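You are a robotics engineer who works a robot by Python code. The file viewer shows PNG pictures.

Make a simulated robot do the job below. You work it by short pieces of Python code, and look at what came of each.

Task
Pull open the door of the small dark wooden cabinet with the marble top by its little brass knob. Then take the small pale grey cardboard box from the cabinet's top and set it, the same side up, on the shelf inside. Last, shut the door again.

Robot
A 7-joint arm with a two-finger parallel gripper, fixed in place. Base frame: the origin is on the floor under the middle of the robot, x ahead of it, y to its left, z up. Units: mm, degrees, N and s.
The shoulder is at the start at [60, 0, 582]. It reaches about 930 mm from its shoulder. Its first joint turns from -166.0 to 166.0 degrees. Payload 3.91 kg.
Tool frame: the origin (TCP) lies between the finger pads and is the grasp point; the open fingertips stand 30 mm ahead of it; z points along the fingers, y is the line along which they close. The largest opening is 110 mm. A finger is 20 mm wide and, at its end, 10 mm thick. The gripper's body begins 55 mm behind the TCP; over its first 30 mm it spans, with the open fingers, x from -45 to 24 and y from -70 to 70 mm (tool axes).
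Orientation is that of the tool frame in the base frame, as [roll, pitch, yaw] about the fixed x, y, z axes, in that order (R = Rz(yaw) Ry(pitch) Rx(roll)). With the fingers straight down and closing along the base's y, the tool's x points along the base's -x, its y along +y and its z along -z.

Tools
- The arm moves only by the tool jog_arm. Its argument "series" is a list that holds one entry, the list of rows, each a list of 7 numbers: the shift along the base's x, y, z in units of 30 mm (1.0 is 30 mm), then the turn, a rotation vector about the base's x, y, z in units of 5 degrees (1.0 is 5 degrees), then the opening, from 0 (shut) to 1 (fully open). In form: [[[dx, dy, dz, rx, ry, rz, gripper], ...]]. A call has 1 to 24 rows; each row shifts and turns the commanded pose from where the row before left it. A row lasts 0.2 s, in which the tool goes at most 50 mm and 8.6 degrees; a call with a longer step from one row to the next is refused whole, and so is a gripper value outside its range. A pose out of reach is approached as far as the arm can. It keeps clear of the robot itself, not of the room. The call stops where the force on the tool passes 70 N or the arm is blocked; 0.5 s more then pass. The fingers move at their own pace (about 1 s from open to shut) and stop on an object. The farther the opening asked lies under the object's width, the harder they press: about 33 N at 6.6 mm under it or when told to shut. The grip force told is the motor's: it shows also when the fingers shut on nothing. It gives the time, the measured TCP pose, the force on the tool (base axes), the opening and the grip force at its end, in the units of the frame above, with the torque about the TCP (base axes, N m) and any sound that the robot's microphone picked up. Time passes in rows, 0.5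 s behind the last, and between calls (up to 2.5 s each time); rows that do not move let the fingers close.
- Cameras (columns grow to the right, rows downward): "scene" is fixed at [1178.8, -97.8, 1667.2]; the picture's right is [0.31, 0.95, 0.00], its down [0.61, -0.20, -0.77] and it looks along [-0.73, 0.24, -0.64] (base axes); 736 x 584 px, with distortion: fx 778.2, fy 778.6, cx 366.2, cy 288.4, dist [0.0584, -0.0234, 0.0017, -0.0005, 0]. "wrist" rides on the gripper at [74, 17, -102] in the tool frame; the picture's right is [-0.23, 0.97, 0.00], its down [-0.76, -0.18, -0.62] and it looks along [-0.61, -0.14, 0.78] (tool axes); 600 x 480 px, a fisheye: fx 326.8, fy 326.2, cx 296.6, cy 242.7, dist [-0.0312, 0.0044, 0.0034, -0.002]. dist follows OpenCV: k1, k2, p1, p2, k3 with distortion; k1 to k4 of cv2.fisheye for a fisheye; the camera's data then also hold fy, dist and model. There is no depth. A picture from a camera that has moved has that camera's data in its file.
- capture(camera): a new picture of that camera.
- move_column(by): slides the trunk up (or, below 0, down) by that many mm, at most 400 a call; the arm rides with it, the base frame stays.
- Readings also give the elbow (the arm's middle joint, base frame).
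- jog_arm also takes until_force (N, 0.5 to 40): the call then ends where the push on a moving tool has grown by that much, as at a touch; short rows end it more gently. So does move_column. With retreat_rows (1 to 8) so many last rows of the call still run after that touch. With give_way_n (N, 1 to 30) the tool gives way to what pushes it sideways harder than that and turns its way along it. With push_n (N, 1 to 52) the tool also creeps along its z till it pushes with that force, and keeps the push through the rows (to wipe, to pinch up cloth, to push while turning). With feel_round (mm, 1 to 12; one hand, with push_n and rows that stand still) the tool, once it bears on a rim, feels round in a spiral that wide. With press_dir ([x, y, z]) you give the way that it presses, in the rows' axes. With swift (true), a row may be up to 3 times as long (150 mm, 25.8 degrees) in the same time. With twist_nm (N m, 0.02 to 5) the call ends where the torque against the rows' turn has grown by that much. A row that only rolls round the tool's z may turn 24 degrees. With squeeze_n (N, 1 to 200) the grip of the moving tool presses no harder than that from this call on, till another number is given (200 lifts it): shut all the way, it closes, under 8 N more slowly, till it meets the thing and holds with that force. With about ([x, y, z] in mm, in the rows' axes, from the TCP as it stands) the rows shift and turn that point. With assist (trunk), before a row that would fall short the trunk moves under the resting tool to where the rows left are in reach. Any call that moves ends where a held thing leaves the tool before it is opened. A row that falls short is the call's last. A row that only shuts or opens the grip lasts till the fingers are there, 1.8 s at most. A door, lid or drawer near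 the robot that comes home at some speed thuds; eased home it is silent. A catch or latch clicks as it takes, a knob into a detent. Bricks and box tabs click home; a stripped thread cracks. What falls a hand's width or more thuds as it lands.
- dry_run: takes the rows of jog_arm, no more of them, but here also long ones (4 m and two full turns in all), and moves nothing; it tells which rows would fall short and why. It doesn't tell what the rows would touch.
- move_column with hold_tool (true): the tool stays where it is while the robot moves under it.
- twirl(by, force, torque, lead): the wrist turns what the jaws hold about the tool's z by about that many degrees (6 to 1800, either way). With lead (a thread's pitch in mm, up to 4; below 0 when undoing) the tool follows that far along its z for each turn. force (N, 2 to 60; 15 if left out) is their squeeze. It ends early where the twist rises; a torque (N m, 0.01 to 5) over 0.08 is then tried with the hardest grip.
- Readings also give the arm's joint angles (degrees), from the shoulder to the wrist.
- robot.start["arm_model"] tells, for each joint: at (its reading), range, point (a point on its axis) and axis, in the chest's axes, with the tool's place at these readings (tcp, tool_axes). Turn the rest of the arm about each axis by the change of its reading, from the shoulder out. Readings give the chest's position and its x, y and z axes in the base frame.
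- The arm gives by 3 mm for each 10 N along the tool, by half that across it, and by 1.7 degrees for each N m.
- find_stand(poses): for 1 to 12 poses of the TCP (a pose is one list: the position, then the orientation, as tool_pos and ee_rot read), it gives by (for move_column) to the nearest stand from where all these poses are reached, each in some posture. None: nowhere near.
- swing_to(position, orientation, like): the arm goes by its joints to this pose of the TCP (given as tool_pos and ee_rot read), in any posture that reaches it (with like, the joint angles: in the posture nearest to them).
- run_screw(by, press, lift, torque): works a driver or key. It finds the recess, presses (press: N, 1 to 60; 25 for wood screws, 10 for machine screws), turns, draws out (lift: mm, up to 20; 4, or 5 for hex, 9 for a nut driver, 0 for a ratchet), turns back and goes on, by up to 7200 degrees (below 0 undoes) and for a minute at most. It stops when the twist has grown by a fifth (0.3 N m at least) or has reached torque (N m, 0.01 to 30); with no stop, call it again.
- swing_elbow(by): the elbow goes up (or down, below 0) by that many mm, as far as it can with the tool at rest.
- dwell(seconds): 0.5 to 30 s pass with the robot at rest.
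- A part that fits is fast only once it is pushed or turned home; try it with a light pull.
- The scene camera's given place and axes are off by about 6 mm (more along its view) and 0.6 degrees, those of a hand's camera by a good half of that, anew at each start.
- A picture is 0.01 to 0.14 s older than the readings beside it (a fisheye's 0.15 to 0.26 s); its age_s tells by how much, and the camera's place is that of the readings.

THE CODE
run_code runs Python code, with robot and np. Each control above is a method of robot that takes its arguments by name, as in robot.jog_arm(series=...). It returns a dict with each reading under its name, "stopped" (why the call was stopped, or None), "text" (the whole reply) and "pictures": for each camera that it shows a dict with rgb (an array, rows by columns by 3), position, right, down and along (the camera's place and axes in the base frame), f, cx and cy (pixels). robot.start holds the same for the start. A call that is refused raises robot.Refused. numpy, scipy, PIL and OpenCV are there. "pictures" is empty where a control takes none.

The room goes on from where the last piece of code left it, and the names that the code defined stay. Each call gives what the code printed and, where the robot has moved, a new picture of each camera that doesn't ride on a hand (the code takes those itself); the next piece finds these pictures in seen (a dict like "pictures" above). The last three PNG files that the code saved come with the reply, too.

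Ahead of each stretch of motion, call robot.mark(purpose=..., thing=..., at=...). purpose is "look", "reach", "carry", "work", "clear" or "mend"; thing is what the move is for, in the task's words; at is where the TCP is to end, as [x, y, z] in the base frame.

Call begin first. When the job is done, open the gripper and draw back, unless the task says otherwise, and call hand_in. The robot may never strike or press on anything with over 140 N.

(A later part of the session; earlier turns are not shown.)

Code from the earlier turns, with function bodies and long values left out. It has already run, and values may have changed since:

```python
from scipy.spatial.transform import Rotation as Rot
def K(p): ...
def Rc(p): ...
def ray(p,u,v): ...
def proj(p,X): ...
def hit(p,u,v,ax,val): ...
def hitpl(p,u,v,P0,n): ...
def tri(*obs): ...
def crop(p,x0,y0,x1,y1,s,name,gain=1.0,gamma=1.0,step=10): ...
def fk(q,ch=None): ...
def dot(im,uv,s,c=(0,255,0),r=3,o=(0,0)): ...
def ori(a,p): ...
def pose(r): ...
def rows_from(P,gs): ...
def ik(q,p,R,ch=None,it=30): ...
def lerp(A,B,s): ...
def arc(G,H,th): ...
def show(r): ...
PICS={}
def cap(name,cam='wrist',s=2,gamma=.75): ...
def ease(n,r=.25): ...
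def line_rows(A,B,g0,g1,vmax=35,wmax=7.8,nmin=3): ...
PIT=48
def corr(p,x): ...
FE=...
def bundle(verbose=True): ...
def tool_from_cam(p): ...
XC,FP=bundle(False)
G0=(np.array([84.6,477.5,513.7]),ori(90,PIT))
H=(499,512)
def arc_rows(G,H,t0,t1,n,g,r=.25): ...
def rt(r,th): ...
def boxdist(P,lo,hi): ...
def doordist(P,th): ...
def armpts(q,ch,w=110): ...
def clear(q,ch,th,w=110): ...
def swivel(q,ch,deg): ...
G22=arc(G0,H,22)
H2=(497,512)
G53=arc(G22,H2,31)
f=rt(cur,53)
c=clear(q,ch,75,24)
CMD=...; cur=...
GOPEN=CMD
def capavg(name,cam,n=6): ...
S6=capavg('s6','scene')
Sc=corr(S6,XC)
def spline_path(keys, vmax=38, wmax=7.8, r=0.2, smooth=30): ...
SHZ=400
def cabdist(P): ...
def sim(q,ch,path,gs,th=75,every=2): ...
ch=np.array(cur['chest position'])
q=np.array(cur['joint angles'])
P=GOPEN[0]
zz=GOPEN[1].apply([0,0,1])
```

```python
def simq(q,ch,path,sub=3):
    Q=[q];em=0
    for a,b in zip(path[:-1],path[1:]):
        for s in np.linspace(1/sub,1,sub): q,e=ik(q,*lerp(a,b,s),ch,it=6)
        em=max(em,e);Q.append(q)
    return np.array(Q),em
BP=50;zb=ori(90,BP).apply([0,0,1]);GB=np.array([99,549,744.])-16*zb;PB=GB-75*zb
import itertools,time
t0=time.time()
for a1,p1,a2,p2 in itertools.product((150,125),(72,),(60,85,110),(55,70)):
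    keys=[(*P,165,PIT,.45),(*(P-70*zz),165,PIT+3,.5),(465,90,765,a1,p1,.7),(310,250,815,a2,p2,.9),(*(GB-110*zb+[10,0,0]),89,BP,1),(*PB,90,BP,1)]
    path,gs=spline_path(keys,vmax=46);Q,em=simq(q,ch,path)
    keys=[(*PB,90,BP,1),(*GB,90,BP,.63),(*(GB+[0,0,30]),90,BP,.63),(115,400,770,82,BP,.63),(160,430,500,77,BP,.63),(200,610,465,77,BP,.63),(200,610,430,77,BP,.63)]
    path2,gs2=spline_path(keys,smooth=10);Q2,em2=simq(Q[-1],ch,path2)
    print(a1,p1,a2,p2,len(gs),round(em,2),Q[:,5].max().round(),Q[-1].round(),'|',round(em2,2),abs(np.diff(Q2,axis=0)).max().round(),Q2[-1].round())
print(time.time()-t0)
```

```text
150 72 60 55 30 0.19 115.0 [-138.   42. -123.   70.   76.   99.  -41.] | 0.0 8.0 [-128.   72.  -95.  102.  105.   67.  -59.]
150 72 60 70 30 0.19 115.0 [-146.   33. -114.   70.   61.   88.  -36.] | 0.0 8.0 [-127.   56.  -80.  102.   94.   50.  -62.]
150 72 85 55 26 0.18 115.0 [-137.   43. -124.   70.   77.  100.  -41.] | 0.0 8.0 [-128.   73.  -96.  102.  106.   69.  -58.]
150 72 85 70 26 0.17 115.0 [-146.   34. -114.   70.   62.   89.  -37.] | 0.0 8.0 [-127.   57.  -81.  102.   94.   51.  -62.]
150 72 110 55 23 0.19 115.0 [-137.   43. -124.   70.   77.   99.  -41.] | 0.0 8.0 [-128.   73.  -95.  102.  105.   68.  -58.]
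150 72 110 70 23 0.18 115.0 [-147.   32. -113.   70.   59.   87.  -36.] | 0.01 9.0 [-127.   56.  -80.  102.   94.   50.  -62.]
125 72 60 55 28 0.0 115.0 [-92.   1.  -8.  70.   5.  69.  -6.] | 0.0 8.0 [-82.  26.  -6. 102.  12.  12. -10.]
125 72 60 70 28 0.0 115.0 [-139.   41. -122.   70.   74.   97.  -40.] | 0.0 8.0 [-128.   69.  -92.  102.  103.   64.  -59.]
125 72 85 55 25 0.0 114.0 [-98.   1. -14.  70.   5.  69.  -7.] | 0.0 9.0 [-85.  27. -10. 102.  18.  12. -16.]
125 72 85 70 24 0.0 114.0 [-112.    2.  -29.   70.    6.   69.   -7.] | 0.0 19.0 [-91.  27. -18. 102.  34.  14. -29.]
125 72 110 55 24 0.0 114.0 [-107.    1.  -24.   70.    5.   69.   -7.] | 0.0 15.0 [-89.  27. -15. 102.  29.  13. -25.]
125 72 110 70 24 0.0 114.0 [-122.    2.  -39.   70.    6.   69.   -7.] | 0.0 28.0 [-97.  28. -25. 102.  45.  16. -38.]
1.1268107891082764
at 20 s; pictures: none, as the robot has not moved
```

```python
for a0,p0,a1,p1,a2,p2 in [(145,62,115,62,90,50),(140,60,110,58,90,50),(140,64,110,64,90,52)]:
    keys=[(*P,165,PIT,.45),(*(P-55*zz),165,PIT+3,.5),(475,85,660,a0,p0,.6),(445,100,775,a1,p1,.7),(300,255,810,a2,p2,.9),(*(GB-105*zb+[10,0,0]),90,BP,1),(*PB,90,BP,1)]
    path,gs=spline_path(keys,vmax=47,wmax=8.2,r=.15,smooth=25);print(len(gs));q1=sim(q,ch,path,gs)
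    if len(gs)<=24: print(robot.dry_run(series=[rows_from(path,gs)])['text'])
```

```text
22
0 [429. 103. 519.] [-139.  -50.  -97.   93.  -13.  103. -116.] dq 1 e 0.0 elb [ 302. -163.  691.] door fing 4 cab body 344
2 [459.  94. 565.] [-141.  -47.  -97.   83.  -13.  109. -116.] dq 5 e 0.0 elb [ 299. -149.  702.] door fing 35 cab body 343
4 [472.  87. 643.] [-138.  -39.  -96.   74.  -11.  110. -107.] dq 4 e 0.0 elb [ 264. -133.  739.] door fing 42 cab body 352
6 [462.  91. 709.] [-136.  -32.  -97.   68.   -4.  110.  -95.] dq 6 e 0.0 elb [ 231. -115.  767.] door fing 22 cab fing 357
8 [441. 105. 769.] [-132.  -25.  -97.   63.    4.  110.  -81.] dq 7 e 0.0 elb [196. -95. 790.] door fing 37 cab fing 350
10 [380. 169. 791.] [-104.  -11.  -78.   74.   22.  100.  -73.] dq 19 e 0.0 elb [112. -57. 820.] door fing 61 cab fing 294
12 [318. 236. 806.] [-88. -18. -44.  83.  17.  84. -48.] dq 12 e 0.0 elb [ 83. -91. 816.] door fing 84 cab fing 240
14 [256. 305. 816.] [-86. -17. -29.  85.  13.  77. -33.] dq 6 e 0.0 elb [ 74. -80. 819.] door fing 140 cab fing 181
16 [195. 374. 825.] [-88. -12. -20.  81.  11.  73. -22.] dq 5 e 0.0 elb [ 72. -43. 826.] door fing 208 cab fing 127
18 [134. 443. 833.] [-91.  -4. -13.  72.   7.  72. -12.] dq 5 e 0.0 elb [ 68.  11. 828.] door upper 251 cab fing 88
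20 [102. 486. 818.] [-93.   1. -10.  70.   5.  69.  -7.] dq 1 e 0.0 elb [ 64.  42. 825.] door upper 249 cab fing 62
21 [ 99. 491. 814.] [-94.   1. -10.  70.   5.  69.  -7.] dq 0 e 0.0 elb [ 64.  45. 825.] door upper 249 cab fing 58
would fall short: row 21 (row 21: the arm would meet the robot's body; short by 21.0 mm and 0.0 degrees; another posture of the arm reaches the last pose; with assist the robot looks for a place from which the rows are in reach)
23
0 [428. 103. 519.] [-139.  -50.  -97.   93.  -13.  103. -116.] dq 0 e 0.0 elb [ 301. -164.  691.] door fing 4 cab body 344
2 [458.  95. 561.] [-141.  -48.  -97.   84.  -13.  108. -116.] dq 5 e 0.0 elb [ 300. -150.  700.] door fing 33 cab body 344
4 [470.  88. 628.] [-138.  -41.  -96.   76.   -9.  108. -107.] dq 4 e 0.0 elb [ 268. -140.  733.] door fing 39 cab body 353
6 [467.  89. 690.] [-135.  -34.  -97.   70.   -3.  108.  -96.] dq 6 e 0.0 elb [ 236. -125.  761.] door fing 27 cab fing 360
8 [451.  97. 750.] [-130.  -27.  -96.   66.    5.  107.  -83.] dq 6 e 0.0 elb [ 201. -109.  784.] door fing 23 cab fing 357
10 [402. 146. 785.] [-112.  -15.  -86.   73.   19.  100.  -74.] dq 12 e 0.0 elb [130. -73. 814.] door fing 66 cab fing 316
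12 [341. 212. 800.] [-89. -16. -51.  82.  19.  88. -56.] dq 14 e 0.0 elb [ 88. -85. 817.] door fing 71 cab fing 260
14 [280. 278. 813.] [-85. -18. -33.  85.  15.  78. -38.] dq 7 e 0.0 elb [ 74. -88. 818.] door fing 116 cab fing 205
16 [220. 345. 821.] [-86. -14. -23.  83.  12.  74. -27.] dq 5 e 0.0 elb [ 71. -60. 823.] door fing 179 cab fing 148
18 [161. 413. 829.] [-89.  -8. -15.  76.   9.  72. -17.] dq 5 e 0.0 elb [ 70. -14. 828.] door fing 248 cab fing 104
20 [111. 472. 828.] [-92.  -0. -10.  69.   6.  71.  -8.] dq 3 e 0.0 elb [ 66.  34. 826.] door upper 249 cab fing 73
22 [ 99. 491. 814.] [-93.   1.  -9.  70.   5.  69.  -7.] dq 0 e 0.0 elb [ 64.  45. 825.] door upper 249 cab fing 58
would fall short: row 22 (row 22: the arm would meet the robot's body; short by 20.0 mm and 0.0 degrees; another posture of the arm reaches the last pose; with assist the robot looks for a place from which the rows are in reach)
23
0 [428. 103. 519.] [-139.  -50.  -97.   93.  -13.  103. -116.] dq 0 e 0.0 elb [ 301. -164.  691.] door fing 4 cab body 344
2 [458.  95. 562.] [-140.  -48.  -97.   84.  -14.  108. -116.] dq 5 e 0.0 elb [ 300. -150.  701.] door fing 34 cab body 344
4 [470.  88. 625.] [-137.  -40.  -96.   77.  -11.  107. -108.] dq 4 e 0.0 elb [ 264. -139.  737.] door fing 40 cab body 351
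6 [468.  88. 686.] [-135.  -32.  -96.   71.   -7.  107.  -97.] dq 6 e 0.0 elb [ 231. -120.  765.] door fing 30 cab body 362
8 [452.  97. 747.] [-132.  -26.  -97.   66.    1.  108.  -84.] dq 6 e 0.0 elb [ 199. -100.  787.] door fing 22 cab fing 359
10 [405. 143. 785.] [-117.  -14.  -89.   70.   15.  103.  -73.] dq 11 e 0.0 elb [136. -66. 815.] door fing 62 cab fing 320
12 [343. 209. 800.] [-91. -15. -53.  79.  17.  91. -56.] dq 16 e 0.0 elb [ 92. -77. 819.] door fing 69 cab fing 263
14 [282. 276. 812.] [-88. -18. -35.  84.  13.  80. -38.] dq 7 e 0.0 elb [ 78. -85. 818.] door fing 114 cab fing 207
16 [222. 344. 821.] [-89. -14. -25.  82.  11.  76. -26.] dq 5 e 0.0 elb [ 75. -58. 823.] door fing 177 cab fing 149
18 [161. 412. 829.] [-91.  -7. -17.  76.   9.  73. -16.] dq 5 e 0.0 elb [ 72. -13. 828.] door fing 247 cab fing 104
20 [111. 472. 828.] [-94.  -0. -13.  69.   6.  71.  -8.] dq 3 e 0.0 elb [ 66.  34. 826.] door upper 249 cab fing 73
22 [ 99. 491. 814.] [-95.   1. -12.  70.   5.  69.  -7.] dq 0 e 0.0 elb [ 64.  45. 825.] door upper 249 cab fing 58
would fall short: row 22 (row 22: the arm would meet the robot's body; short by 20.0 mm and 0.0 degrees; another posture of the arm reaches the last pose; with assist the robot looks for a place from which the rows are in reach)
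at 20 s; pictures: scene
```

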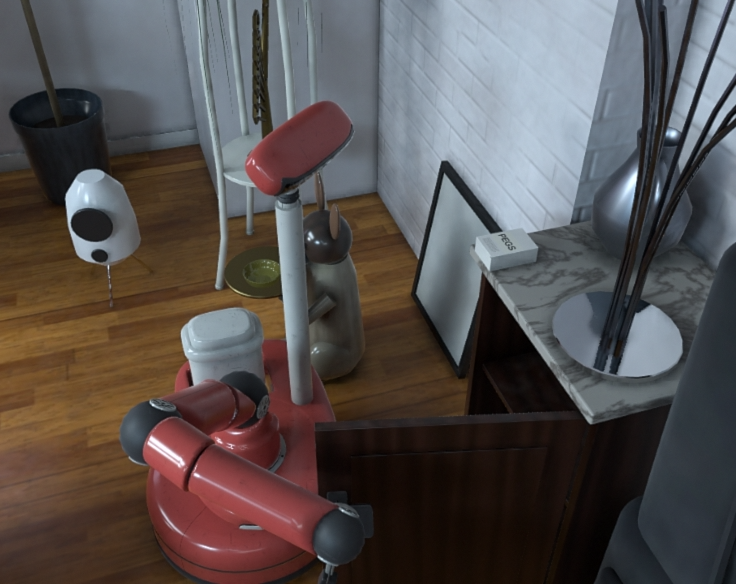

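```python
for BP in (42,46,50):
    zb=ori(90,BP).apply([0,0,1]);GB=np.array([99,547,744.])-16*zb;PB=GB+[0,-75,22]
    keys=[(*P,165,PIT,.45),(*(P-55*zz),165,PIT+3,.5),(483,80,660,142,62,.55),(452,92,778,112,60,.65),(300,255,795,90,BP+2,.9),(*(PB+[15,-35,4]),90,BP,1),(*PB,90,BP,1)]
    path,gs=spline_path(keys,vmax=47,wmax=8.2,r=.15,smooth=25);print(BP,len(gs));q1=sim(q,ch,path,gs)
    keys=[(*PB,90,BP,1),(*GB,90,BP,.63),(*(GB+[0,0,22]),90,BP,.63),(115,400,770,82,BP,.63),(160,430,500,77,BP,.63),(200,620,455,77,BP,.63),(200,620,425,77,BP,.63)]
    path2,gs2=spline_path(keys,smooth=10);sim(q1,ch,path2,gs2,every=3)
    full=path[:-1:2]+[(np.array(k[:3]),ori(k[3],k[4])) for k in keys]
    print(len(full)-1,robot.dry_run(series=[rows_from(full,[.8]*30)])['text'])
```

```text
42 22
0 [429. 103. 519.] [-139.  -50.  -97.   93.  -13.  103. -116.] dq 1 e 0.0 elb [ 302. -163.  691.] door fing 4 cab body 344
2 [460.  94. 564.] [-141.  -47.  -97.   83.  -13.  108. -116.] dq 6 e 0.0 elb [ 300. -149.  701.] door fing 36 cab body 344
4 [477.  84. 634.] [-138.  -40.  -97.   74.  -11.  109. -108.] dq 4 e 0.0 elb [ 268. -136.  735.] door fing 48 cab body 357
6 [473.  84. 700.] [-136.  -33.  -98.   67.   -5.  110.  -96.] dq 6 e 0.0 elb [ 239. -120.  761.] door fing 35 cab fing 367
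8 [454.  92. 762.] [-133.  -27.  -98.   62.    3.  110.  -81.] dq 7 e 0.0 elb [ 206. -103.  783.] door fing 36 cab fing 364
10 [397. 151. 784.] [-109.  -14.  -84.   74.   21.   99.  -74.] dq 16 e 0.0 elb [125. -72. 816.] door fing 62 cab fing 312
12 [334. 218. 791.] [-86. -19. -47.  87.  21.  82. -56.] dq 14 e 0.0 elb [  81. -103.  814.] door fing 65 cab fing 252
14 [269. 283. 793.] [-81. -22. -29.  95.  18.  68. -41.] dq 7 e 0.0 elb [  61. -115.  811.] door fing 113 cab fing 193
16 [201. 345. 787.] [-81. -21. -16.  97.  16.  60. -29.] dq 6 e 0.0 elb [ 55. -99. 815.] door body 181 cab fing 132
18 [134. 408. 782.] [-81. -16.  -5.  96.  12.  54. -17.] dq 6 e 0.0 elb [ 52. -67. 822.] door body 249 cab fing 74
20 [102. 454. 777.] [-81. -10.   1.  92.   8.  51. -10.] dq 2 e 0.0 elb [ 55. -31. 827.] door upper 258 cab fing 37
21 [ 99. 460. 777.] [-81. -10.   1.  91.   7.  51. -10.] dq 0 e 0.0 elb [ 55. -26. 827.] door upper 258 cab fing 32
0 [ 99. 464. 776.] [-81.  -9.   1.  91.   7.  50. -10.] dq 0 e 0.0 elb [ 56. -23. 827.] door upper 258 cab fing 28
3 [ 99. 519. 760.] [-81.  -1.   2.  86.   6.  48.  -8.] dq 3 e 0.0 elb [ 63.  28. 827.] door upper 252 cab fing 6
6 [109. 450. 772.] [-80. -11.   2.  94.   3.  50.  -3.] dq 5 e 0.0 elb [ 53. -36. 826.] door upper 258 cab fing 33
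9 [126. 407. 704.] [-79. -19.   2. 111.   1.  40.  -1.] dq 6 e 0.0 elb [ 42. -85. 818.] door body 243 cab fing 54
12 [144. 419. 596.] [-78. -15.   1. 126.   1.  21.  -1.] dq 6 e 0.0 elb [ 47. -59. 823.] door body 227 cab fing 73
15 [163. 447. 496.] [-76.  -3.   1. 133.   1.   2.  -1.] dq 5 e 0.0 elb [ 64.  17. 828.] door body 218 cab fing 65
18 [186. 552. 471.] [-78.  14.  -0. 117.  -6.   1.   6.] dq 5 e 0.0 elb [ 88. 125. 805.] door body 224 cab body 33
21 [200. 620. 440.] [-78.  26.  -0. 105.  -6.   2.   6.] dq 2 e 0.0 elb [102. 191. 773.] door upper 223 cab fing 12
23 [200. 620. 425.] [-78.  27.  -1. 105.  -6.  -1.   6.] dq 0 e 0.0 elb [103. 198. 768.] door upper 224 cab fing 0
17 every row is in reach
46 22
0 [429. 103. 519.] [-139.  -50.  -97.   93.  -13.  103. -116.] dq 1 e 0.0 elb [ 302. -163.  691.] door fing 4 cab body 344
2 [460.  94. 564.] [-141.  -47.  -97.   83.  -13.  108. -116.] dq 6 e 0.0 elb [ 300. -149.  701.] door fing 36 cab body 344
4 [477.  84. 634.] [-138.  -40.  -97.   74.  -11.  109. -108.] dq 4 e 0.0 elb [ 268. -136.  735.] door fing 48 cab body 357
6 [473.  84. 700.] [-136.  -33.  -98.   67.   -5.  110.  -96.] dq 6 e 0.0 elb [ 239. -120.  761.] door fing 35 cab fing 367
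8 [454.  92. 762.] [-133.  -27.  -98.   62.    3.  110.  -81.] dq 7 e 0.0 elb [ 206. -103.  783.] door fing 36 cab fing 364
10 [397. 151. 784.] [-110.  -14.  -84.   74.   20.  100.  -74.] dq 15 e 0.0 elb [124. -69. 816.] door fing 61 cab fing 312
12 [334. 218. 791.] [-87. -18. -48.  85.  19.  84. -55.] dq 14 e 0.0 elb [ 83. -95. 815.] door fing 64 cab fing 252
14 [269. 284. 793.] [-83. -21. -29.  92.  15.  72. -38.] dq 7 e 0.0 elb [  66. -105.  813.] door fing 112 cab fing 193
16 [201. 346. 788.] [-83. -19. -17.  94.  13.  65. -27.] dq 5 e 0.0 elb [ 61. -89. 818.] door fing 182 cab fing 132
18 [134. 409. 783.] [-84. -14.  -7.  92.   9.  59. -15.] dq 6 e 0.0 elb [ 59. -55. 824.] door body 252 cab fing 74
20 [102. 455. 778.] [-85.  -8.  -2.  88.   6.  57.  -9.] dq 2 e 0.0 elb [ 60. -19. 828.] door upper 258 cab fing 37
21 [ 99. 461. 778.] [-85.  -8.  -2.  88.   5.  56.  -8.] dq 0 e 0.0 elb [ 60. -13. 828.] door upper 258 cab fing 32
0 [ 99. 465. 776.] [-85.  -7.  -2.  87.   5.  56.  -8.] dq 0 e 0.0 elb [ 60. -10. 828.] door upper 258 cab fing 29
3 [ 99. 520. 760.] [-85.   1.  -1.  82.   5.  54.  -7.] dq 3 e 0.0 elb [ 65.  42. 825.] door upper 249 cab fing 5
6 [109. 451. 773.] [-85.  -9.  -1.  90.   1.  55.  -2.] dq 5 e 0.0 elb [ 59. -24. 827.] door upper 258 cab fing 34
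9 [126. 407. 705.] [-83. -17.  -1. 108.  -1.  45.   1.] dq 6 e 0.0 elb [ 52. -76. 820.] door body 244 cab fing 55
12 [144. 419. 596.] [-82. -14.  -2. 123.  -2.  26.   2.] dq 6 e 0.0 elb [ 54. -53. 824.] door body 228 cab fing 74
15 [163. 446. 496.] [-81.  -2.  -4. 131.  -1.   8.   1.] dq 5 e 0.0 elb [ 66.  20. 827.] door body 219 cab fing 65
18 [186. 552. 471.] [-79.  15.  -2. 114.   3.   7.  -3.] dq 6 e 0.0 elb [ 86. 128. 804.] door body 224 cab body 33
21 [200. 620. 440.] [-79.  26.  -2. 102.   3.   8.  -3.] dq 2 e 0.0 elb [100. 193. 771.] door upper 225 cab fing 11
23 [200. 620. 425.] [-79.  27.  -2. 103.   3.   6.  -3.] dq 0 e 0.0 elb [102. 201. 767.] door upper 224 cab fing 0
17 every row is in reach
50 22
0 [429. 103. 519.] [-139.  -50.  -97.   93.  -13.  103. -116.] dq 1 e 0.0 elb [ 302. -163.  691.] door fing 4 cab body 344
2 [460.  94. 564.] [-141.  -47.  -97.   83.  -13.  108. -116.] dq 6 e 0.0 elb [ 300. -149.  701.] door fing 36 cab body 344
4 [477.  84. 634.] [-138.  -40.  -97.   74.  -11.  109. -108.] dq 4 e 0.0 elb [ 268. -136.  735.] door fing 48 cab body 357
6 [473.  84. 700.] [-136.  -33.  -98.   67.   -5.  110.  -96.] dq 6 e 0.0 elb [ 239. -120.  761.] door fing 35 cab fing 367
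8 [454.  92. 762.] [-133.  -27.  -98.   62.    3.  110.  -81.] dq 7 e 0.0 elb [ 206. -103.  783.] door fing 36 cab fing 364
10 [397. 151. 784.] [-110.  -13.  -85.   73.   19.  101.  -74.] dq 15 e 0.0 elb [124. -65. 817.] door fing 61 cab fing 312
12 [334. 219. 791.] [-88. -17. -48.  84.  17.  87. -54.] dq 14 e 0.0 elb [ 86. -87. 817.] door fing 63 cab fing 253
14 [269. 284. 793.] [-85. -19. -30.  89.  13.  76. -36.] dq 7 e 0.0 elb [ 71. -94. 816.] door fing 112 cab fing 194
16 [201. 347. 788.] [-86. -17. -19.  91.  10.  69. -25.] dq 5 e 0.0 elb [ 67. -77. 820.] door fing 182 cab fing 132
18 [134. 410. 783.] [-87. -12.  -9.  89.   7.  64. -13.] dq 5 e 0.0 elb [ 64. -42. 826.] door body 254 cab fing 73
20 [102. 455. 779.] [-89.  -6.  -5.  84.   4.  62.  -7.] dq 2 e 0.0 elb [ 64.  -4. 828.] door upper 257 cab fing 38
21 [ 99. 462. 778.] [-89.  -5.  -5.  84.   4.  62.  -7.] dq 0 e 0.0 elb [ 63.   1. 828.] door upper 256 cab fing 33
0 [ 99. 465. 777.] [-89.  -5.  -5.  83.   4.  62.  -7.] dq 0 e 0.0 elb [ 64.   5. 828.] door upper 255 cab fing 30
3 [ 99. 521. 761.] [-89.   3.  -5.  77.   5.  60.  -7.] dq 3 e 0.0 elb [ 65.  57. 823.] door upper 248 cab fing 5
6 [109. 451. 773.] [-89.  -7.  -5.  86.   0.  61.  -1.] dq 6 e 0.0 elb [ 63. -10. 828.] door upper 258 cab fing 34
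9 [126. 407. 705.] [-87. -16.  -5. 105.  -3.  50.   3.] dq 6 e 0.0 elb [ 60. -65. 823.] door body 245 cab fing 56
12 [144. 419. 596.] [-86. -12.  -6. 121.  -3.  32.   3.] dq 6 e 0.0 elb [ 61. -45. 825.] door body 228 cab body 75
15 [163. 446. 496.] [-86.  -2.  -8. 128.  -1.  14.   1.] dq 5 e 0.0 elb [ 68.  24. 827.] door body 219 cab fing 66
18 [186. 552. 471.] [-83.  15.  -6. 111.   7.  14.  -6.] dq 6 e 0.0 elb [ 82. 132. 803.] door body 225 cab body 33
21 [200. 620. 440.] [-81.  27.  -5.  99.   8.  14.  -6.] dq 2 e 0.0 elb [ 94. 198. 769.] door body 228 cab fing 11
23 [200. 620. 425.] [-81.  28.  -4. 100.   8.  12.  -6.] dq 0 e 0.0 elb [ 97. 205. 764.] door upper 228 cab fing 0
17 every row is in reach
at 20 s; pictures: scene
```

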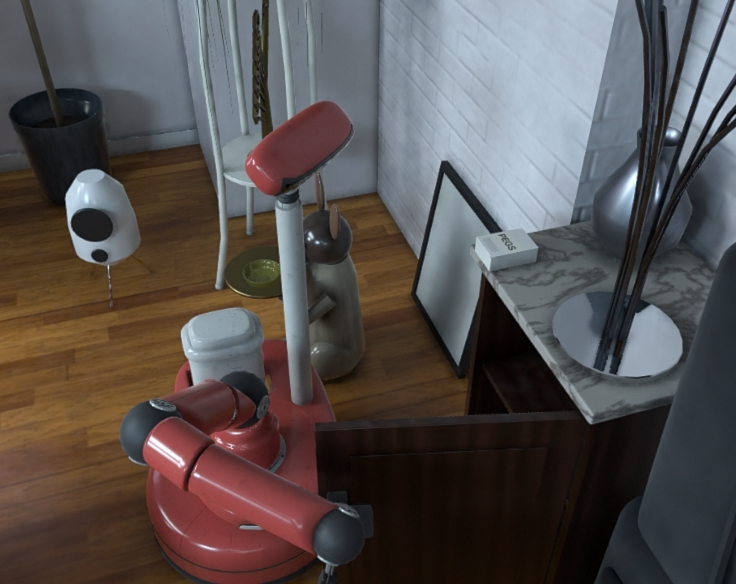

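```python
BP=46;zb=ori(90,BP).apply([0,0,1]);GB=np.array([99,547,744.])-16*zb;PB=GB+[0,-75,22]
BK=(P-55*zz,ori(165,PIT+3))
robot.mark(purpose='clear',thing='little brass knob of the cabinet door',at=BK[0].round(1).tolist())
cur=robot.jog_arm(series=[[[0,0,0,0,0,0,.42]]+line_rows(GOPEN,BK,.42,.5,vmax=20)]);show(cur);CMD=BK;print(BK[0])
W7=cap('w7');W7['pose']=tool_from_cam(W7)
KN75=arc((FP['knob'],Rot.identity()),(497.5,512),75)[0];print(KN75,proj(corr(W7,XC),KN75))
```

```text
clock: 23.5
tool_pos: [460.7, 94.0, 554.1]
ee_rot: [-180.0, 39.0, -15.0]
ft_force: [-0.6, -0.3, -0.8]
moment: [-0.02, -0.01, -0.02]
width: 55.6
grasp_force: 0.0
joint angles: [-141.2, -49.4, -96.4, 83.5, -14.9, 109.4, -117.0]
elbow: [306.7, -148.5, 694.4]
joints allow a turn about the tool's z of: [310.0, -70.0]
trunk travel left (down, up): [-8.0, 182.0]
chest position: [0.6, 0.1, 451.3]
chest axes: [[1.0, -0.0001, -0.0026], [0.0001, 1.0, -0.0006], [0.0026, 0.0006, 1.0]]
[459.8  94.9 554.6]
[410.  107.5 499. ] [[292.1 171. ]]
at 23 s; pictures: scene, w7.png
```

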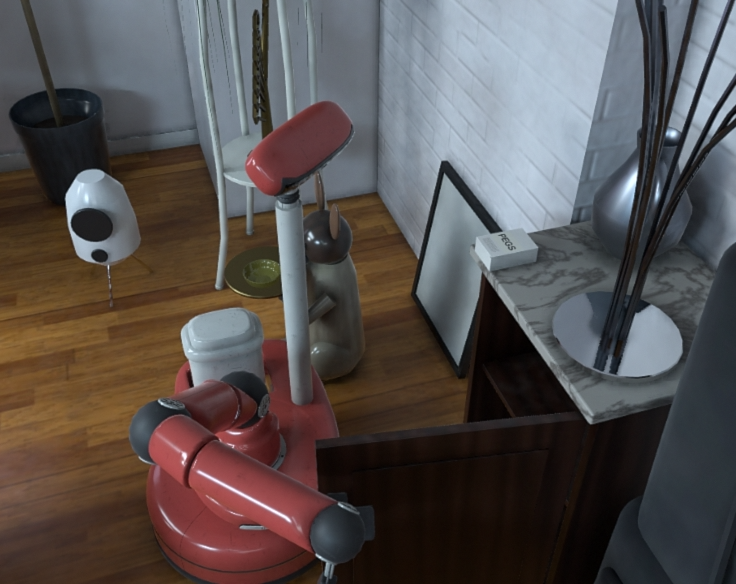

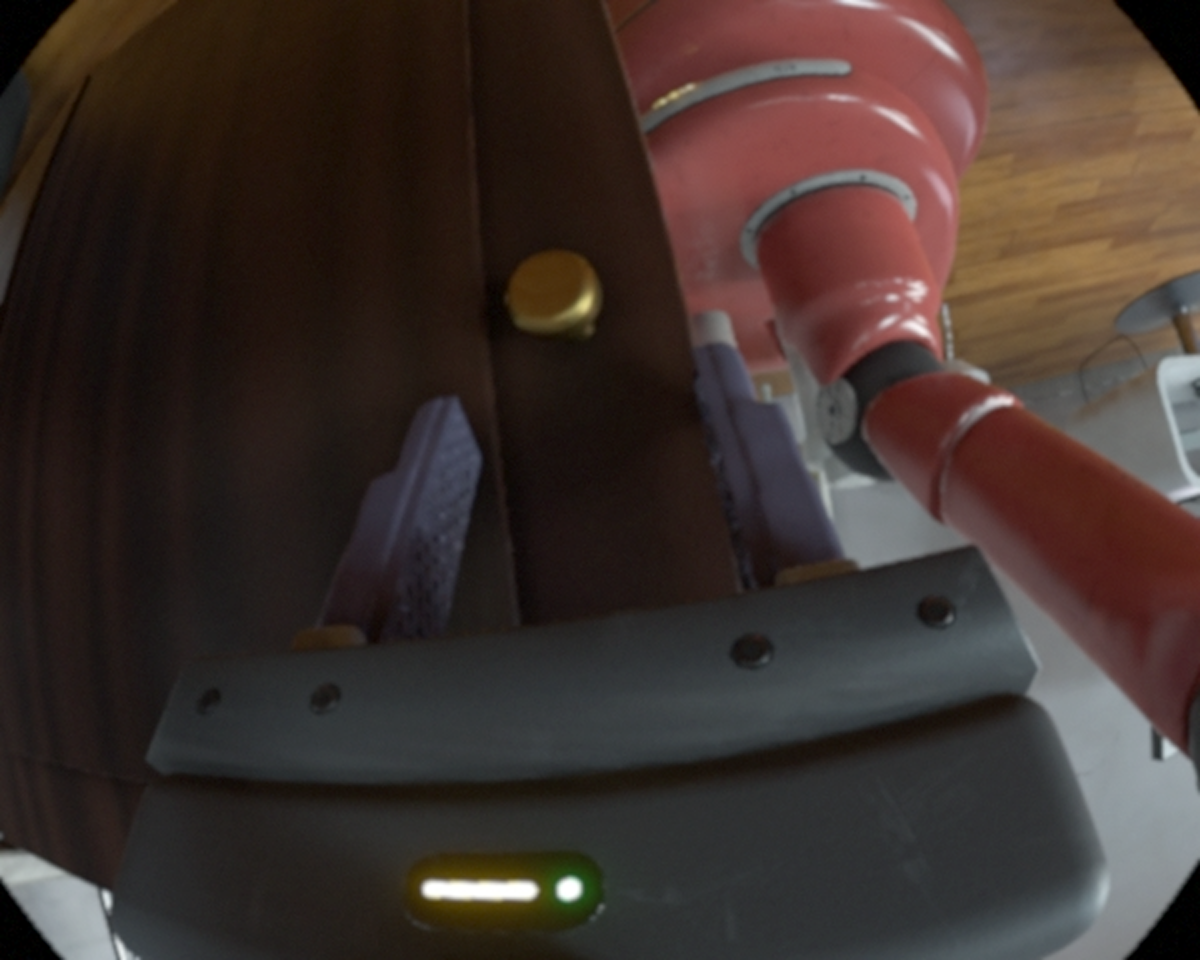

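```python
S7=capavg('s7','scene');W7b=cap('w7b');W7b['pose']=tool_from_cam(W7b)
crop(S7,300,400,600,500,4,'a.png',gain=2,gamma=.6,step=20)
crop(S6,300,400,600,500,4,'b.png',gain=2,gamma=.6,step=20)
k=hit(corr(W7,XC),277,146.5,2,499);print(k)
for th in (77,78,79,80): 
    kk=arc((FP['knob'],Rot.identity()),(497.5,512),th)[0];print(th,kk,proj(corr(W7,XC),kk))
print(robot.capture(camera='scene')['text'])
```

```text
[441.7 100.9 499. ]
77 [424.2 104.7 499. ] [[285.7 161. ]]
78 [431.3 103.5 499. ] [[281.7 155.6]]
79 [438.5 102.4 499. ] [[277.3 149.8]]
80 [445.6 101.4 499. ] [[272.3 143.8]]
taken
at 23 s; pictures: w7b.png, a.png, b.png
```

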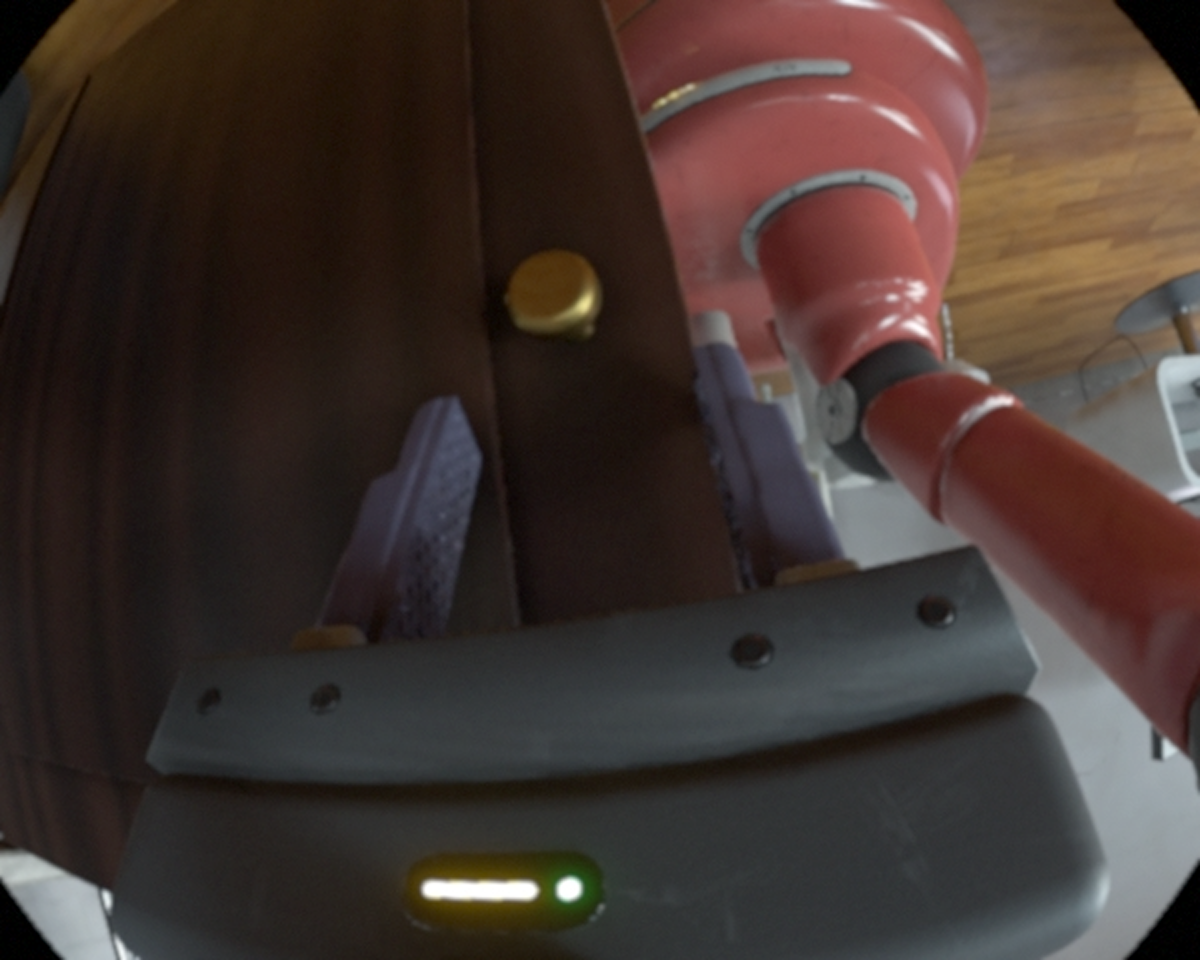

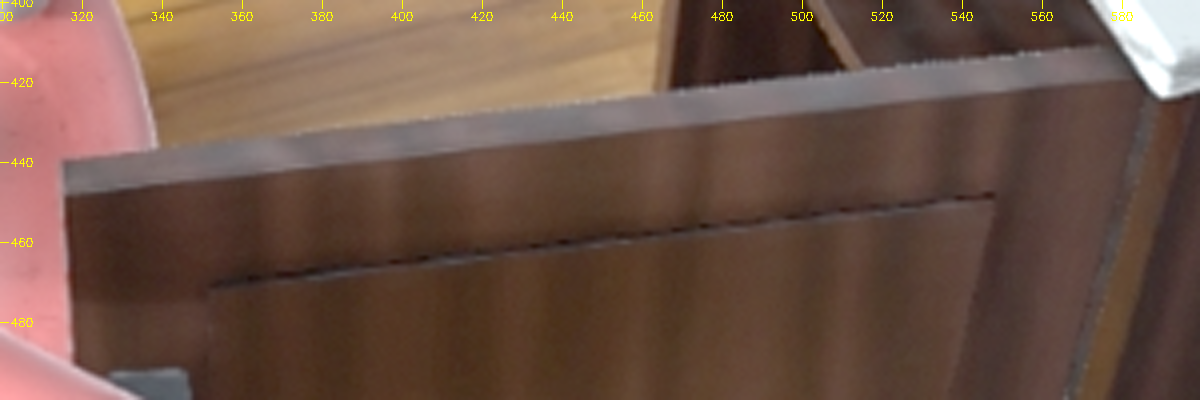

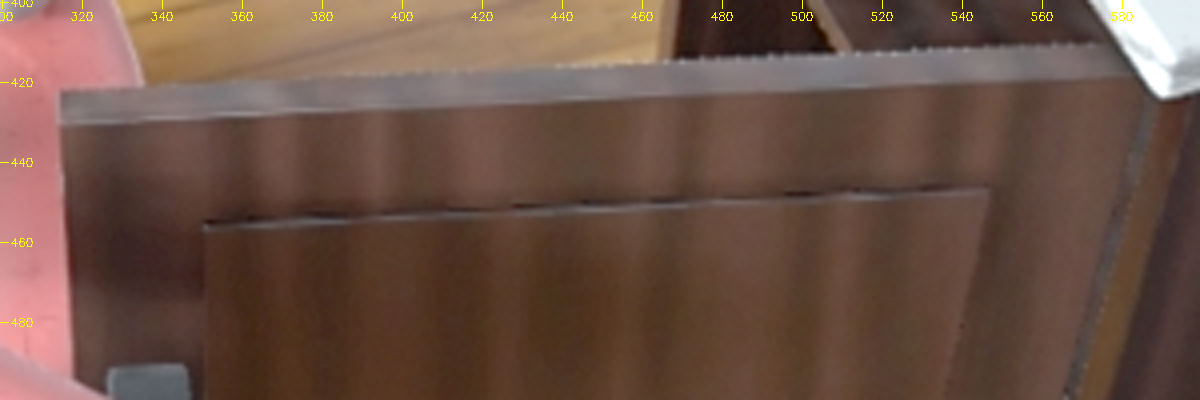

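```python
ch=np.array(cur['chest position']);q=np.array(cur['joint angles'])
for k1,k2,k3 in [((495,80,585,152,56,.5),(515,65,665,128,62,.5),(475,70,778,105,58,.6)),((497,78,585,150,58,.5),(510,50,665,125,62,.5),(465,55,775,102,56,.6))]:
    keys=[(*BK[0],165,PIT+3,.5),k1,k2,k3,(300,250,795,90,BP+2,.9),(*(PB+[15,-35,4]),90,BP,1),(*PB,90,BP,1)]
    path,gs=spline_path(keys,vmax=46,wmax=8.0,r=.15,smooth=25);print(BP,len(gs));q1=sim(q,ch,path,gs,th=79.5,every=1)
    print(robot.dry_run(series=[rows_from(path,gs)])['text'])
```

```text
46 23
0 [463.  94. 557.] [-142.  -49.  -97.   83.  -15.  109. -116.] dq 0 e 0.0 elb [ 308. -150.  693.] door fing 7 cab body 345
1 [471.  90. 565.] [-141.  -48.  -97.   81.  -15.  109. -115.] dq 1 e 0.0 elb [ 305. -149.  696.] door fing 13 cab body 349
2 [485.  84. 578.] [-141.  -47.  -98.   78.  -14.  109. -113.] dq 3 e 0.0 elb [ 300. -148.  702.] door fing 24 cab body 356
3 [498.  78. 599.] [-140.  -45.  -99.   74.  -13.  108. -109.] dq 4 e 0.0 elb [ 291. -144.  712.] door fing 34 cab body 366
4 [505.  73. 624.] [-139.  -42.  -99.   71.  -12.  107. -104.] dq 4 e 0.0 elb [ 279. -140.  724.] door fing 39 cab body 377
5 [510.  68. 650.] [-139.  -40. -100.   68.  -10.  107.  -99.] dq 5 e 0.0 elb [ 269. -134.  735.] door fing 43 cab body 388
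6 [508.  66. 682.] [-138.  -37. -101.   64.   -7.  108.  -92.] dq 6 e 0.0 elb [ 256. -127.  748.] door fing 39 cab fing 390
7 [496.  67. 719.] [-136.  -33. -100.   62.   -3.  108.  -85.] dq 7 e 0.0 elb [ 237. -121.  761.] door fing 23 cab fing 390
8 [481.  71. 757.] [-133.  -29. -100.   60.    2.  108.  -78.] dq 7 e 0.0 elb [ 218. -114.  774.] door fing 30 cab fing 390
9 [452.  94. 779.] [-126.  -24.  -96.   64.    9.  104.  -73.] dq 7 e 0.0 elb [ 181. -104.  793.] door fing 48 cab fing 370
10 [421. 126. 783.] [-114.  -17.  -88.   72.   17.   99.  -72.] dq 12 e 0.0 elb [139. -86. 810.] door fing 61 cab fing 340
11 [389. 158. 786.] [-96. -14. -71.  78.  22.  95. -69.] dq 18 e 0.0 elb [104. -74. 818.] door fing 56 cab fing 309
12 [358. 191. 789.] [-88. -17. -54.  83.  20.  88. -60.] dq 16 e 0.0 elb [ 88. -92. 816.] door fing 61 cab fing 279
13 [326. 223. 792.] [-84. -20. -43.  87.  18.  81. -51.] dq 11 e 0.0 elb [  76. -104.  813.] door fing 80 cab fing 250
14 [294. 255. 794.] [-82. -21. -34.  91.  16.  76. -43.] dq 8 e 0.0 elb [  68. -108.  812.] door fing 105 cab fing 221
15 [261. 286. 792.] [-82. -21. -28.  93.  15.  71. -37.] dq 6 e 0.0 elb [  63. -106.  813.] door fing 135 cab fing 190
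16 [229. 318. 790.] [-82. -20. -22.  94.  14.  68. -32.] dq 6 e 0.0 elb [ 61. -99. 815.] door fing 168 cab fing 160
17 [196. 349. 787.] [-82. -19. -16.  94.  13.  64. -26.] dq 5 e 0.0 elb [ 59. -88. 818.] door fing 203 cab fing 130
18 [163. 380. 785.] [-82. -17. -10.  94.  11.  61. -20.] dq 5 e 0.0 elb [ 58. -73. 821.] door body 238 cab fing 100
19 [131. 412. 783.] [-83. -14.  -5.  92.   9.  59. -14.] dq 5 e 0.0 elb [ 58. -53. 824.] door body 270 cab fing 71
20 [111. 438. 780.] [-83. -11.  -3.  90.   7.  57. -11.] dq 3 e 0.0 elb [ 58. -33. 827.] door upper 289 cab fing 50
21 [102. 455. 778.] [-84.  -8.  -1.  88.   6.  57.  -9.] dq 2 e 0.0 elb [ 59. -18. 828.] door upper 289 cab fing 37
22 [ 99. 461. 778.] [-84.  -8.  -1.  88.   6.  56.  -8.] dq 0 e 0.0 elb [ 60. -13. 828.] door upper 289 cab fing 32
every row is in reach
46 24
0 [462.  94. 557.] [-142.  -49.  -97.   83.  -15.  109. -116.] dq 0 e 0.0 elb [ 308. -150.  693.] door fing 6 cab body 345
1 [470.  90. 563.] [-141.  -48.  -97.   81.  -15.  109. -115.] dq 1 e 0.0 elb [ 304. -150.  697.] door fing 11 cab body 348
2 [481.  85. 573.] [-140.  -47.  -97.   79.  -15.  108. -113.] dq 2 e 0.0 elb [ 298. -149.  703.] door fing 21 cab body 354
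3 [495.  77. 589.] [-139.  -45.  -98.   76.  -14.  107. -110.] dq 3 e 0.0 elb [ 289. -148.  712.] door fing 33 cab body 365
4 [501.  69. 612.] [-138.  -43.  -99.   74.  -13.  106. -105.] dq 4 e 0.0 elb [ 276. -146.  723.] door fing 38 cab body 379
5 [505.  60. 637.] [-136.  -40.  -99.   71.  -11.  106. -101.] dq 4 e 0.0 elb [ 264. -144.  734.] door fing 42 cab body 394
6 [506.  53. 663.] [-135.  -37. -100.   68.   -8.  106.  -95.] dq 5 e 0.0 elb [ 251. -140.  745.] door fing 43 cab fing 404
7 [497.  52. 696.] [-132.  -34.  -99.   66.   -4.  106.  -89.] dq 6 e 0.0 elb [ 233. -135.  758.] door fing 31 cab fing 406
8 [482.  53. 732.] [-129.  -30.  -98.   65.    1.  106.  -83.] dq 6 e 0.0 elb [ 212. -130.  771.] door fing 18 cab fing 406
9 [463.  61. 766.] [-124.  -26.  -96.   64.    7.  105.  -76.] dq 6 e 0.0 elb [ 185. -120.  786.] door fing 37 cab fing 402
10 [434.  92. 779.] [-114.  -20.  -90.   70.   15.  101.  -74.] dq 9 e 0.0 elb [ 147. -103.  804.] door fing 53 cab fing 374
11 [405. 126. 782.] [-99. -15. -78.  77.  21.  97. -73.] dq 14 e 0.0 elb [111. -83. 815.] door fing 55 cab fing 341
12 [376. 160. 786.] [-88. -16. -61.  82.  21.  92. -66.] dq 17 e 0.0 elb [ 91. -89. 816.] door fing 55 cab fing 309
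13 [348. 194. 789.] [-84. -19. -49.  86.  20.  86. -58.] dq 11 e 0.0 elb [  79. -100.  814.] door fing 64 cab fing 277
14 [319. 228. 793.] [-82. -20. -40.  89.  18.  80. -50.] dq 9 e 0.0 elb [  70. -105.  813.] door fing 84 cab fing 246
15 [288. 260. 794.] [-81. -21. -32.  91.  17.  75. -43.] dq 7 e 0.0 elb [  64. -106.  813.] door fing 110 cab fing 216
16 [256. 291. 792.] [-80. -21. -26.  93.  16.  71. -37.] dq 6 e 0.0 elb [  60. -103.  814.] door fing 140 cab fing 186
17 [224. 322. 789.] [-80. -20. -20.  94.  15.  67. -32.] dq 5 e 0.0 elb [ 57. -96. 816.] door fing 173 cab fing 155
18 [191. 353. 787.] [-81. -18. -14.  94.  13.  64. -26.] dq 5 e 0.0 elb [ 56. -85. 818.] door fing 207 cab fing 126
19 [159. 383. 785.] [-81. -16.  -9.  94.  12.  61. -20.] dq 5 e 0.0 elb [ 55. -70. 822.] door body 241 cab fing 97
20 [129. 414. 782.] [-82. -13.  -4.  92.   9.  59. -14.] dq 5 e 0.0 elb [ 56. -51. 825.] door body 273 cab fing 69
21 [110. 439. 780.] [-82. -10.  -1.  90.   7.  57. -11.] dq 3 e 0.0 elb [ 57. -32. 827.] door upper 289 cab fing 49
22 [102. 455. 778.] [-82.  -8.   0.  88.   6.  57.  -9.] dq 2 e 0.0 elb [ 58. -18. 828.] door upper 289 cab fing 37
23 [ 99. 461. 778.] [-82.  -8.   1.  88.   6.  56.  -8.] dq 0 e 0.0 elb [ 59. -13. 828.] door upper 289 cab fing 32
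every row is in reach
at 23 s; pictures: scene
```

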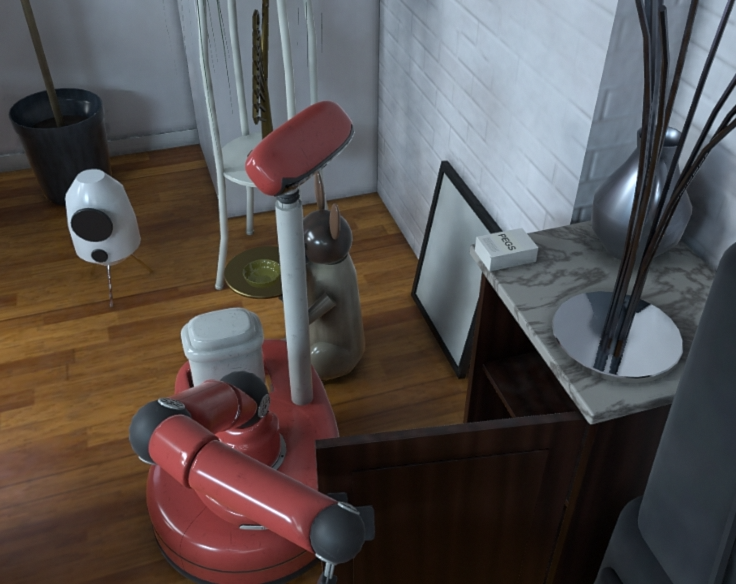

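```python
t=np.radians(79.5);dc=hitpl(Sc,316,448,(503,511,0),(np.sin(t),-np.cos(t),0));print(dc);assert dc[2]<706
keys=[(*BK[0],165,PIT+3,.5),(495,80,585,152,56,.5),(517,65,665,128,62,.5),(487,70,782,105,58,.6),(300,250,795,90,BP+2,.9),(*(PB+[15,-35,4]),90,BP,1),(*PB,90,BP,1)]
path,gs=spline_path(keys,vmax=46,wmax=8.0,r=.15,smooth=25);Q,em=simq(q,ch,path);print(len(gs),em,Q[:,5].max(),Q[-1],[min(clear(x,ch,79.5,60).values()) for x in Q])
rows=rows_from(path,gs);d=robot.dry_run(series=[rows])['text'];print(d);assert 'every row' in d and abs(Q[-1][2])<12
robot.mark(purpose='reach',thing='small pale grey cardboard box',at=GB.round(1).tolist())
cur=robot.jog_arm(series=[rows]);show(cur);CMD=path[-1];print(CMD[0])
W8=cap('w8');W8['pose']=tool_from_cam(W8)
```

```text
[421.9  73.3 696.2]
23 4.521960693351013e-05 109.86550707054029 [-83.8  -7.5  -0.6  87.6   5.6  56.3  -8. ] [8, 9, 14, 24, 34, 39, 44, 41, 30, 40, 52, 63, 58, 66, 89, 119, 151, 176, 205, 237, 270, 289, 289, 289]
every row is in reach
clock: 28.6
tool_pos: [96.9, 461.3, 776.2]
ee_rot: [179.8, 43.9, -90.3]
ft_force: [0.1, -0.4, 0.0]
moment: [-0.02, 0.03, -0.01]
width: 110.3
grasp_force: 0.0
joint angles: [-84.4, -8.0, -1.1, 88.2, 5.4, 56.2, -7.8]
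elbow: [59.3, -14.2, 829.2]
joints allow a turn about the tool's z of: [90.0, -170.0]
trunk travel left (down, up): [-8.0, 182.0]
chest position: [0.1, -0.2, 452.6]
chest axes: [[1.0, 0.0, 0.0003], [0.0, 1.0, -0.0023], [-0.0003, 0.0023, 1.0]]
[ 99.  460.9 777.5]
at 29 s; pictures: scene, w8.png
```

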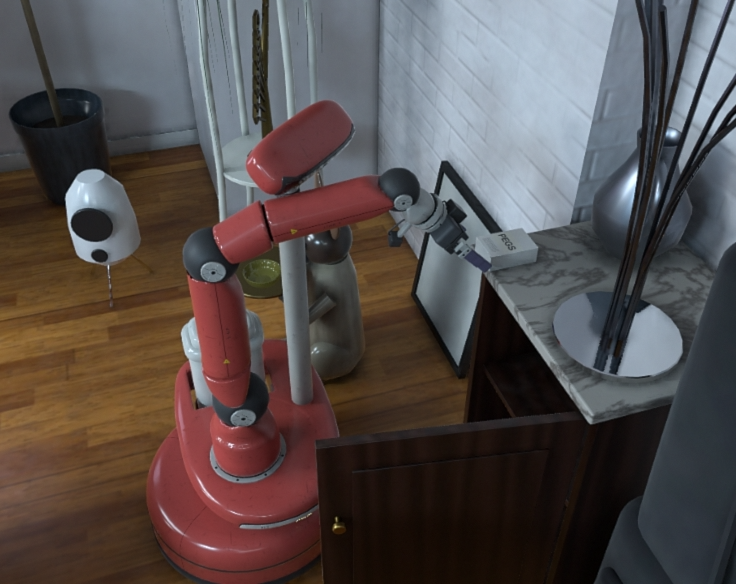

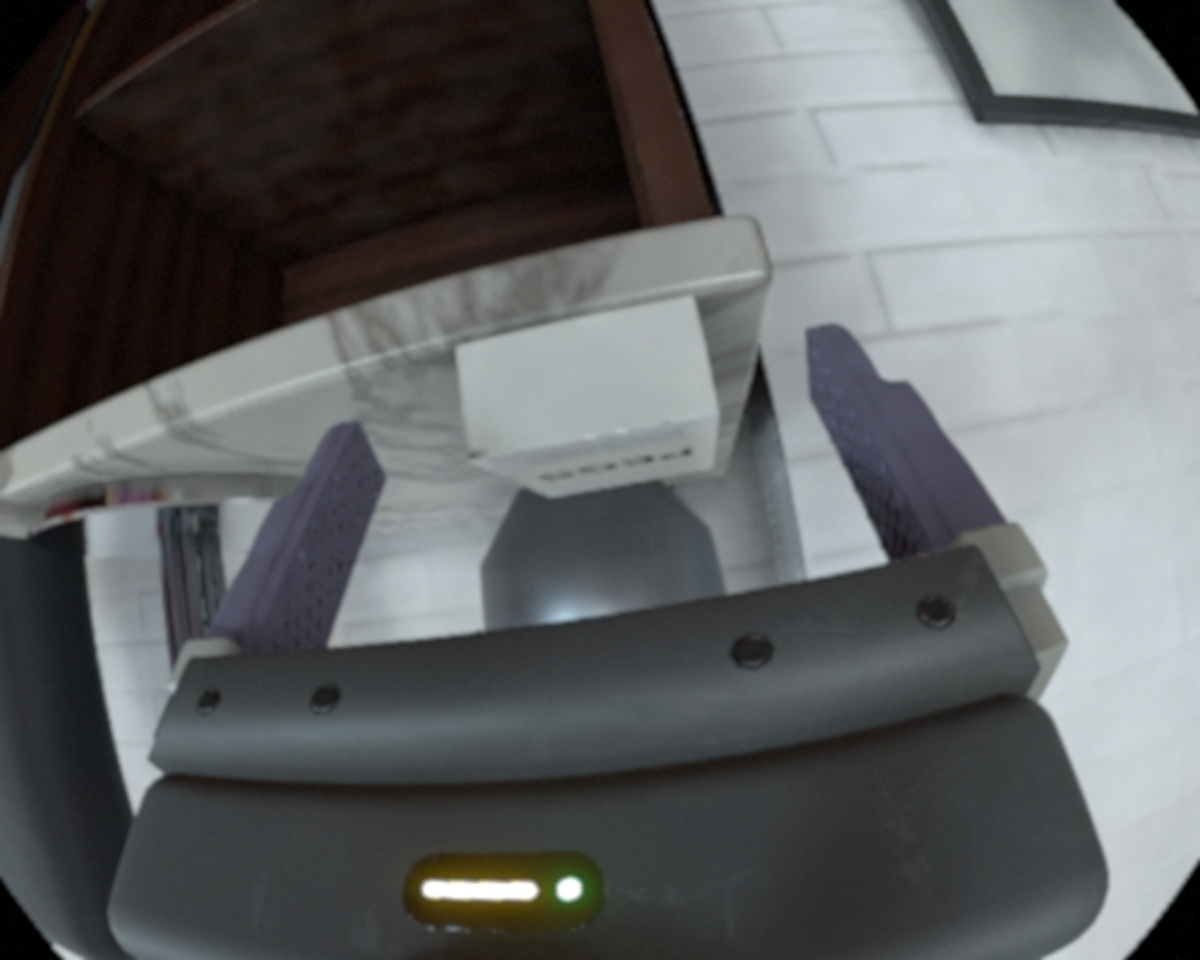

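```python
FE.update({'bBL':[('s6',474.3,250.3,.5),('w8',347,147.5,1.5)],'bBR':[('s6',489.3,270.9,.5),('w8',227.5,174,1.5)],'bTL':[('s6',475.8,236.3,.5),('w8',359,206,1.5)],'bTR':[('s6',491,256.7,.5),('w8',235,229,1.5)],'bTLb':[('s6',521.3,227.3,.5),('w8',356.5,235,1.5)],'bTRb':[('s6',537.8,247,.5),('w8',274,249,1.5)]})
XC,FP=bundle();print(W8['pose'][0])
Wc=corr(W8,XC);Sc=corr(S6,XC)
for zz_ in (385,395,405): print(zz_,[hit(Wc,*uv,2,zz_) for uv in [(39,58),(130,0),(143,134),(300,89)]],[hit(Sc,*uv,2,zz_) for uv in [(483,363.5),(513,413)]])
S8=capavg('s8','scene');crop(S8,300,480,380,560,10,'a.png',gain=1.5,gamma=.7)
crop(capavg('w8b','wrist'),0,0,400,270,3,'b.png',gain=2,gamma=.6,step=20)
```

```text
[3.65, -3.53, -3.57, 0.17, 0.14, -0.02, -1.62, -1.26, 3.35, -0.03, 0.4, -0.16]
[-0.6 -0.4  0.1  0.2 -0.1 -0.4  0.  -0.3  0.6 -0.3  0.8  0.4 -0.8  0.7
  0.8  0.  -0.5 -1.4  0.8 -0.5 -0.6  0.3 -0.1 -0.2 -0.9  0.1 -0.2  0.4
  0.5 -0.4  0.2  0.9 -0.1 -0.1  0.   0.5 -0.5 -0.4  0.6  0.5 -0.   0.1
  0.1  0.1  0.2  0.3 -0.1 -0.5 -0.2 -0.   0.2 -0.3 -0.6 -0.3 -0.4  0.4
  0.1 -0.   0.5  0.  -0.9  0.5  0.5  0.6  0.6 -0.5  0.1 -0.  -0.1 -0.
  0.1 -0.4 -0.2 -0.3  0.1 -0.4 -0.2 -0.3  0.   0.2  0.1  0.1 -0.   0.1
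  0.1  0.1 -0.  -0.1 -0.1 -0.1 -0.   0.4  0.3  0.3]
knob [ 84.2 491.8 499. ] [0.5 1.6 0.8]
pTR [436.4 507.8 627.1] [2.3 1.9 2.1]
dBR [482.6 506.6  66.7] [ 8.5  6.2 14.1]
mR [510.1 500.8 699.6] [3.1 2.6 3.1]
v1 [252.  499.6 724.7] [1.9 2.4 3. ]
v2 [290.6 499.4 726.1] [2.1 2.5 2.9]
v3 [237.5 555.2 725. ] [2.  2.3 2.8]
bBL [ 64.3 499.6 724.7] [0.9 1.6 1.1]
bBR [133.5 500.2 724.7] [0.8 1.2 1. ]
bTL [ 64.7 499.  759. ] [0.8 1.5 0.9]
bTR [132.5 500.1 758.1] [0.8 1.2 0.8]
bTLb [ 64.8 597.9 759.7] [1.2 1.8 1.2]
bTRb [133.7 598.4 759.3] [1.2 1.6 1.2]
[ 97.8 460.6 776.3]
385 [array([479.2, 557.2, 385. ]), array([284.3, 558.5, 385. ]), array([482.4, 910.3, 385. ]), array([100.3, 919.5, 385. ])] [array([ 63.9, 556.8, 385. ]), array([218.6, 555.7, 385. ])]
395 [array([469.4, 551.8, 395. ]), array([279.2, 553.1, 395. ]), array([472.6, 896.3, 395. ]), array([ 99.7, 905.3, 395. ])] [array([ 72.6, 551.7, 395. ]), array([226.1, 550.6, 395. ])]
405 [array([459.6, 546.4, 405. ]), array([274.2, 547.6, 405. ]), array([462.7, 882.3, 405. ]), array([ 99.1, 891. , 405. ])] [array([ 81.2, 546.6, 405. ]), array([233.5, 545.5, 405. ])]
at 29 s; pictures: a.png, b.png
```

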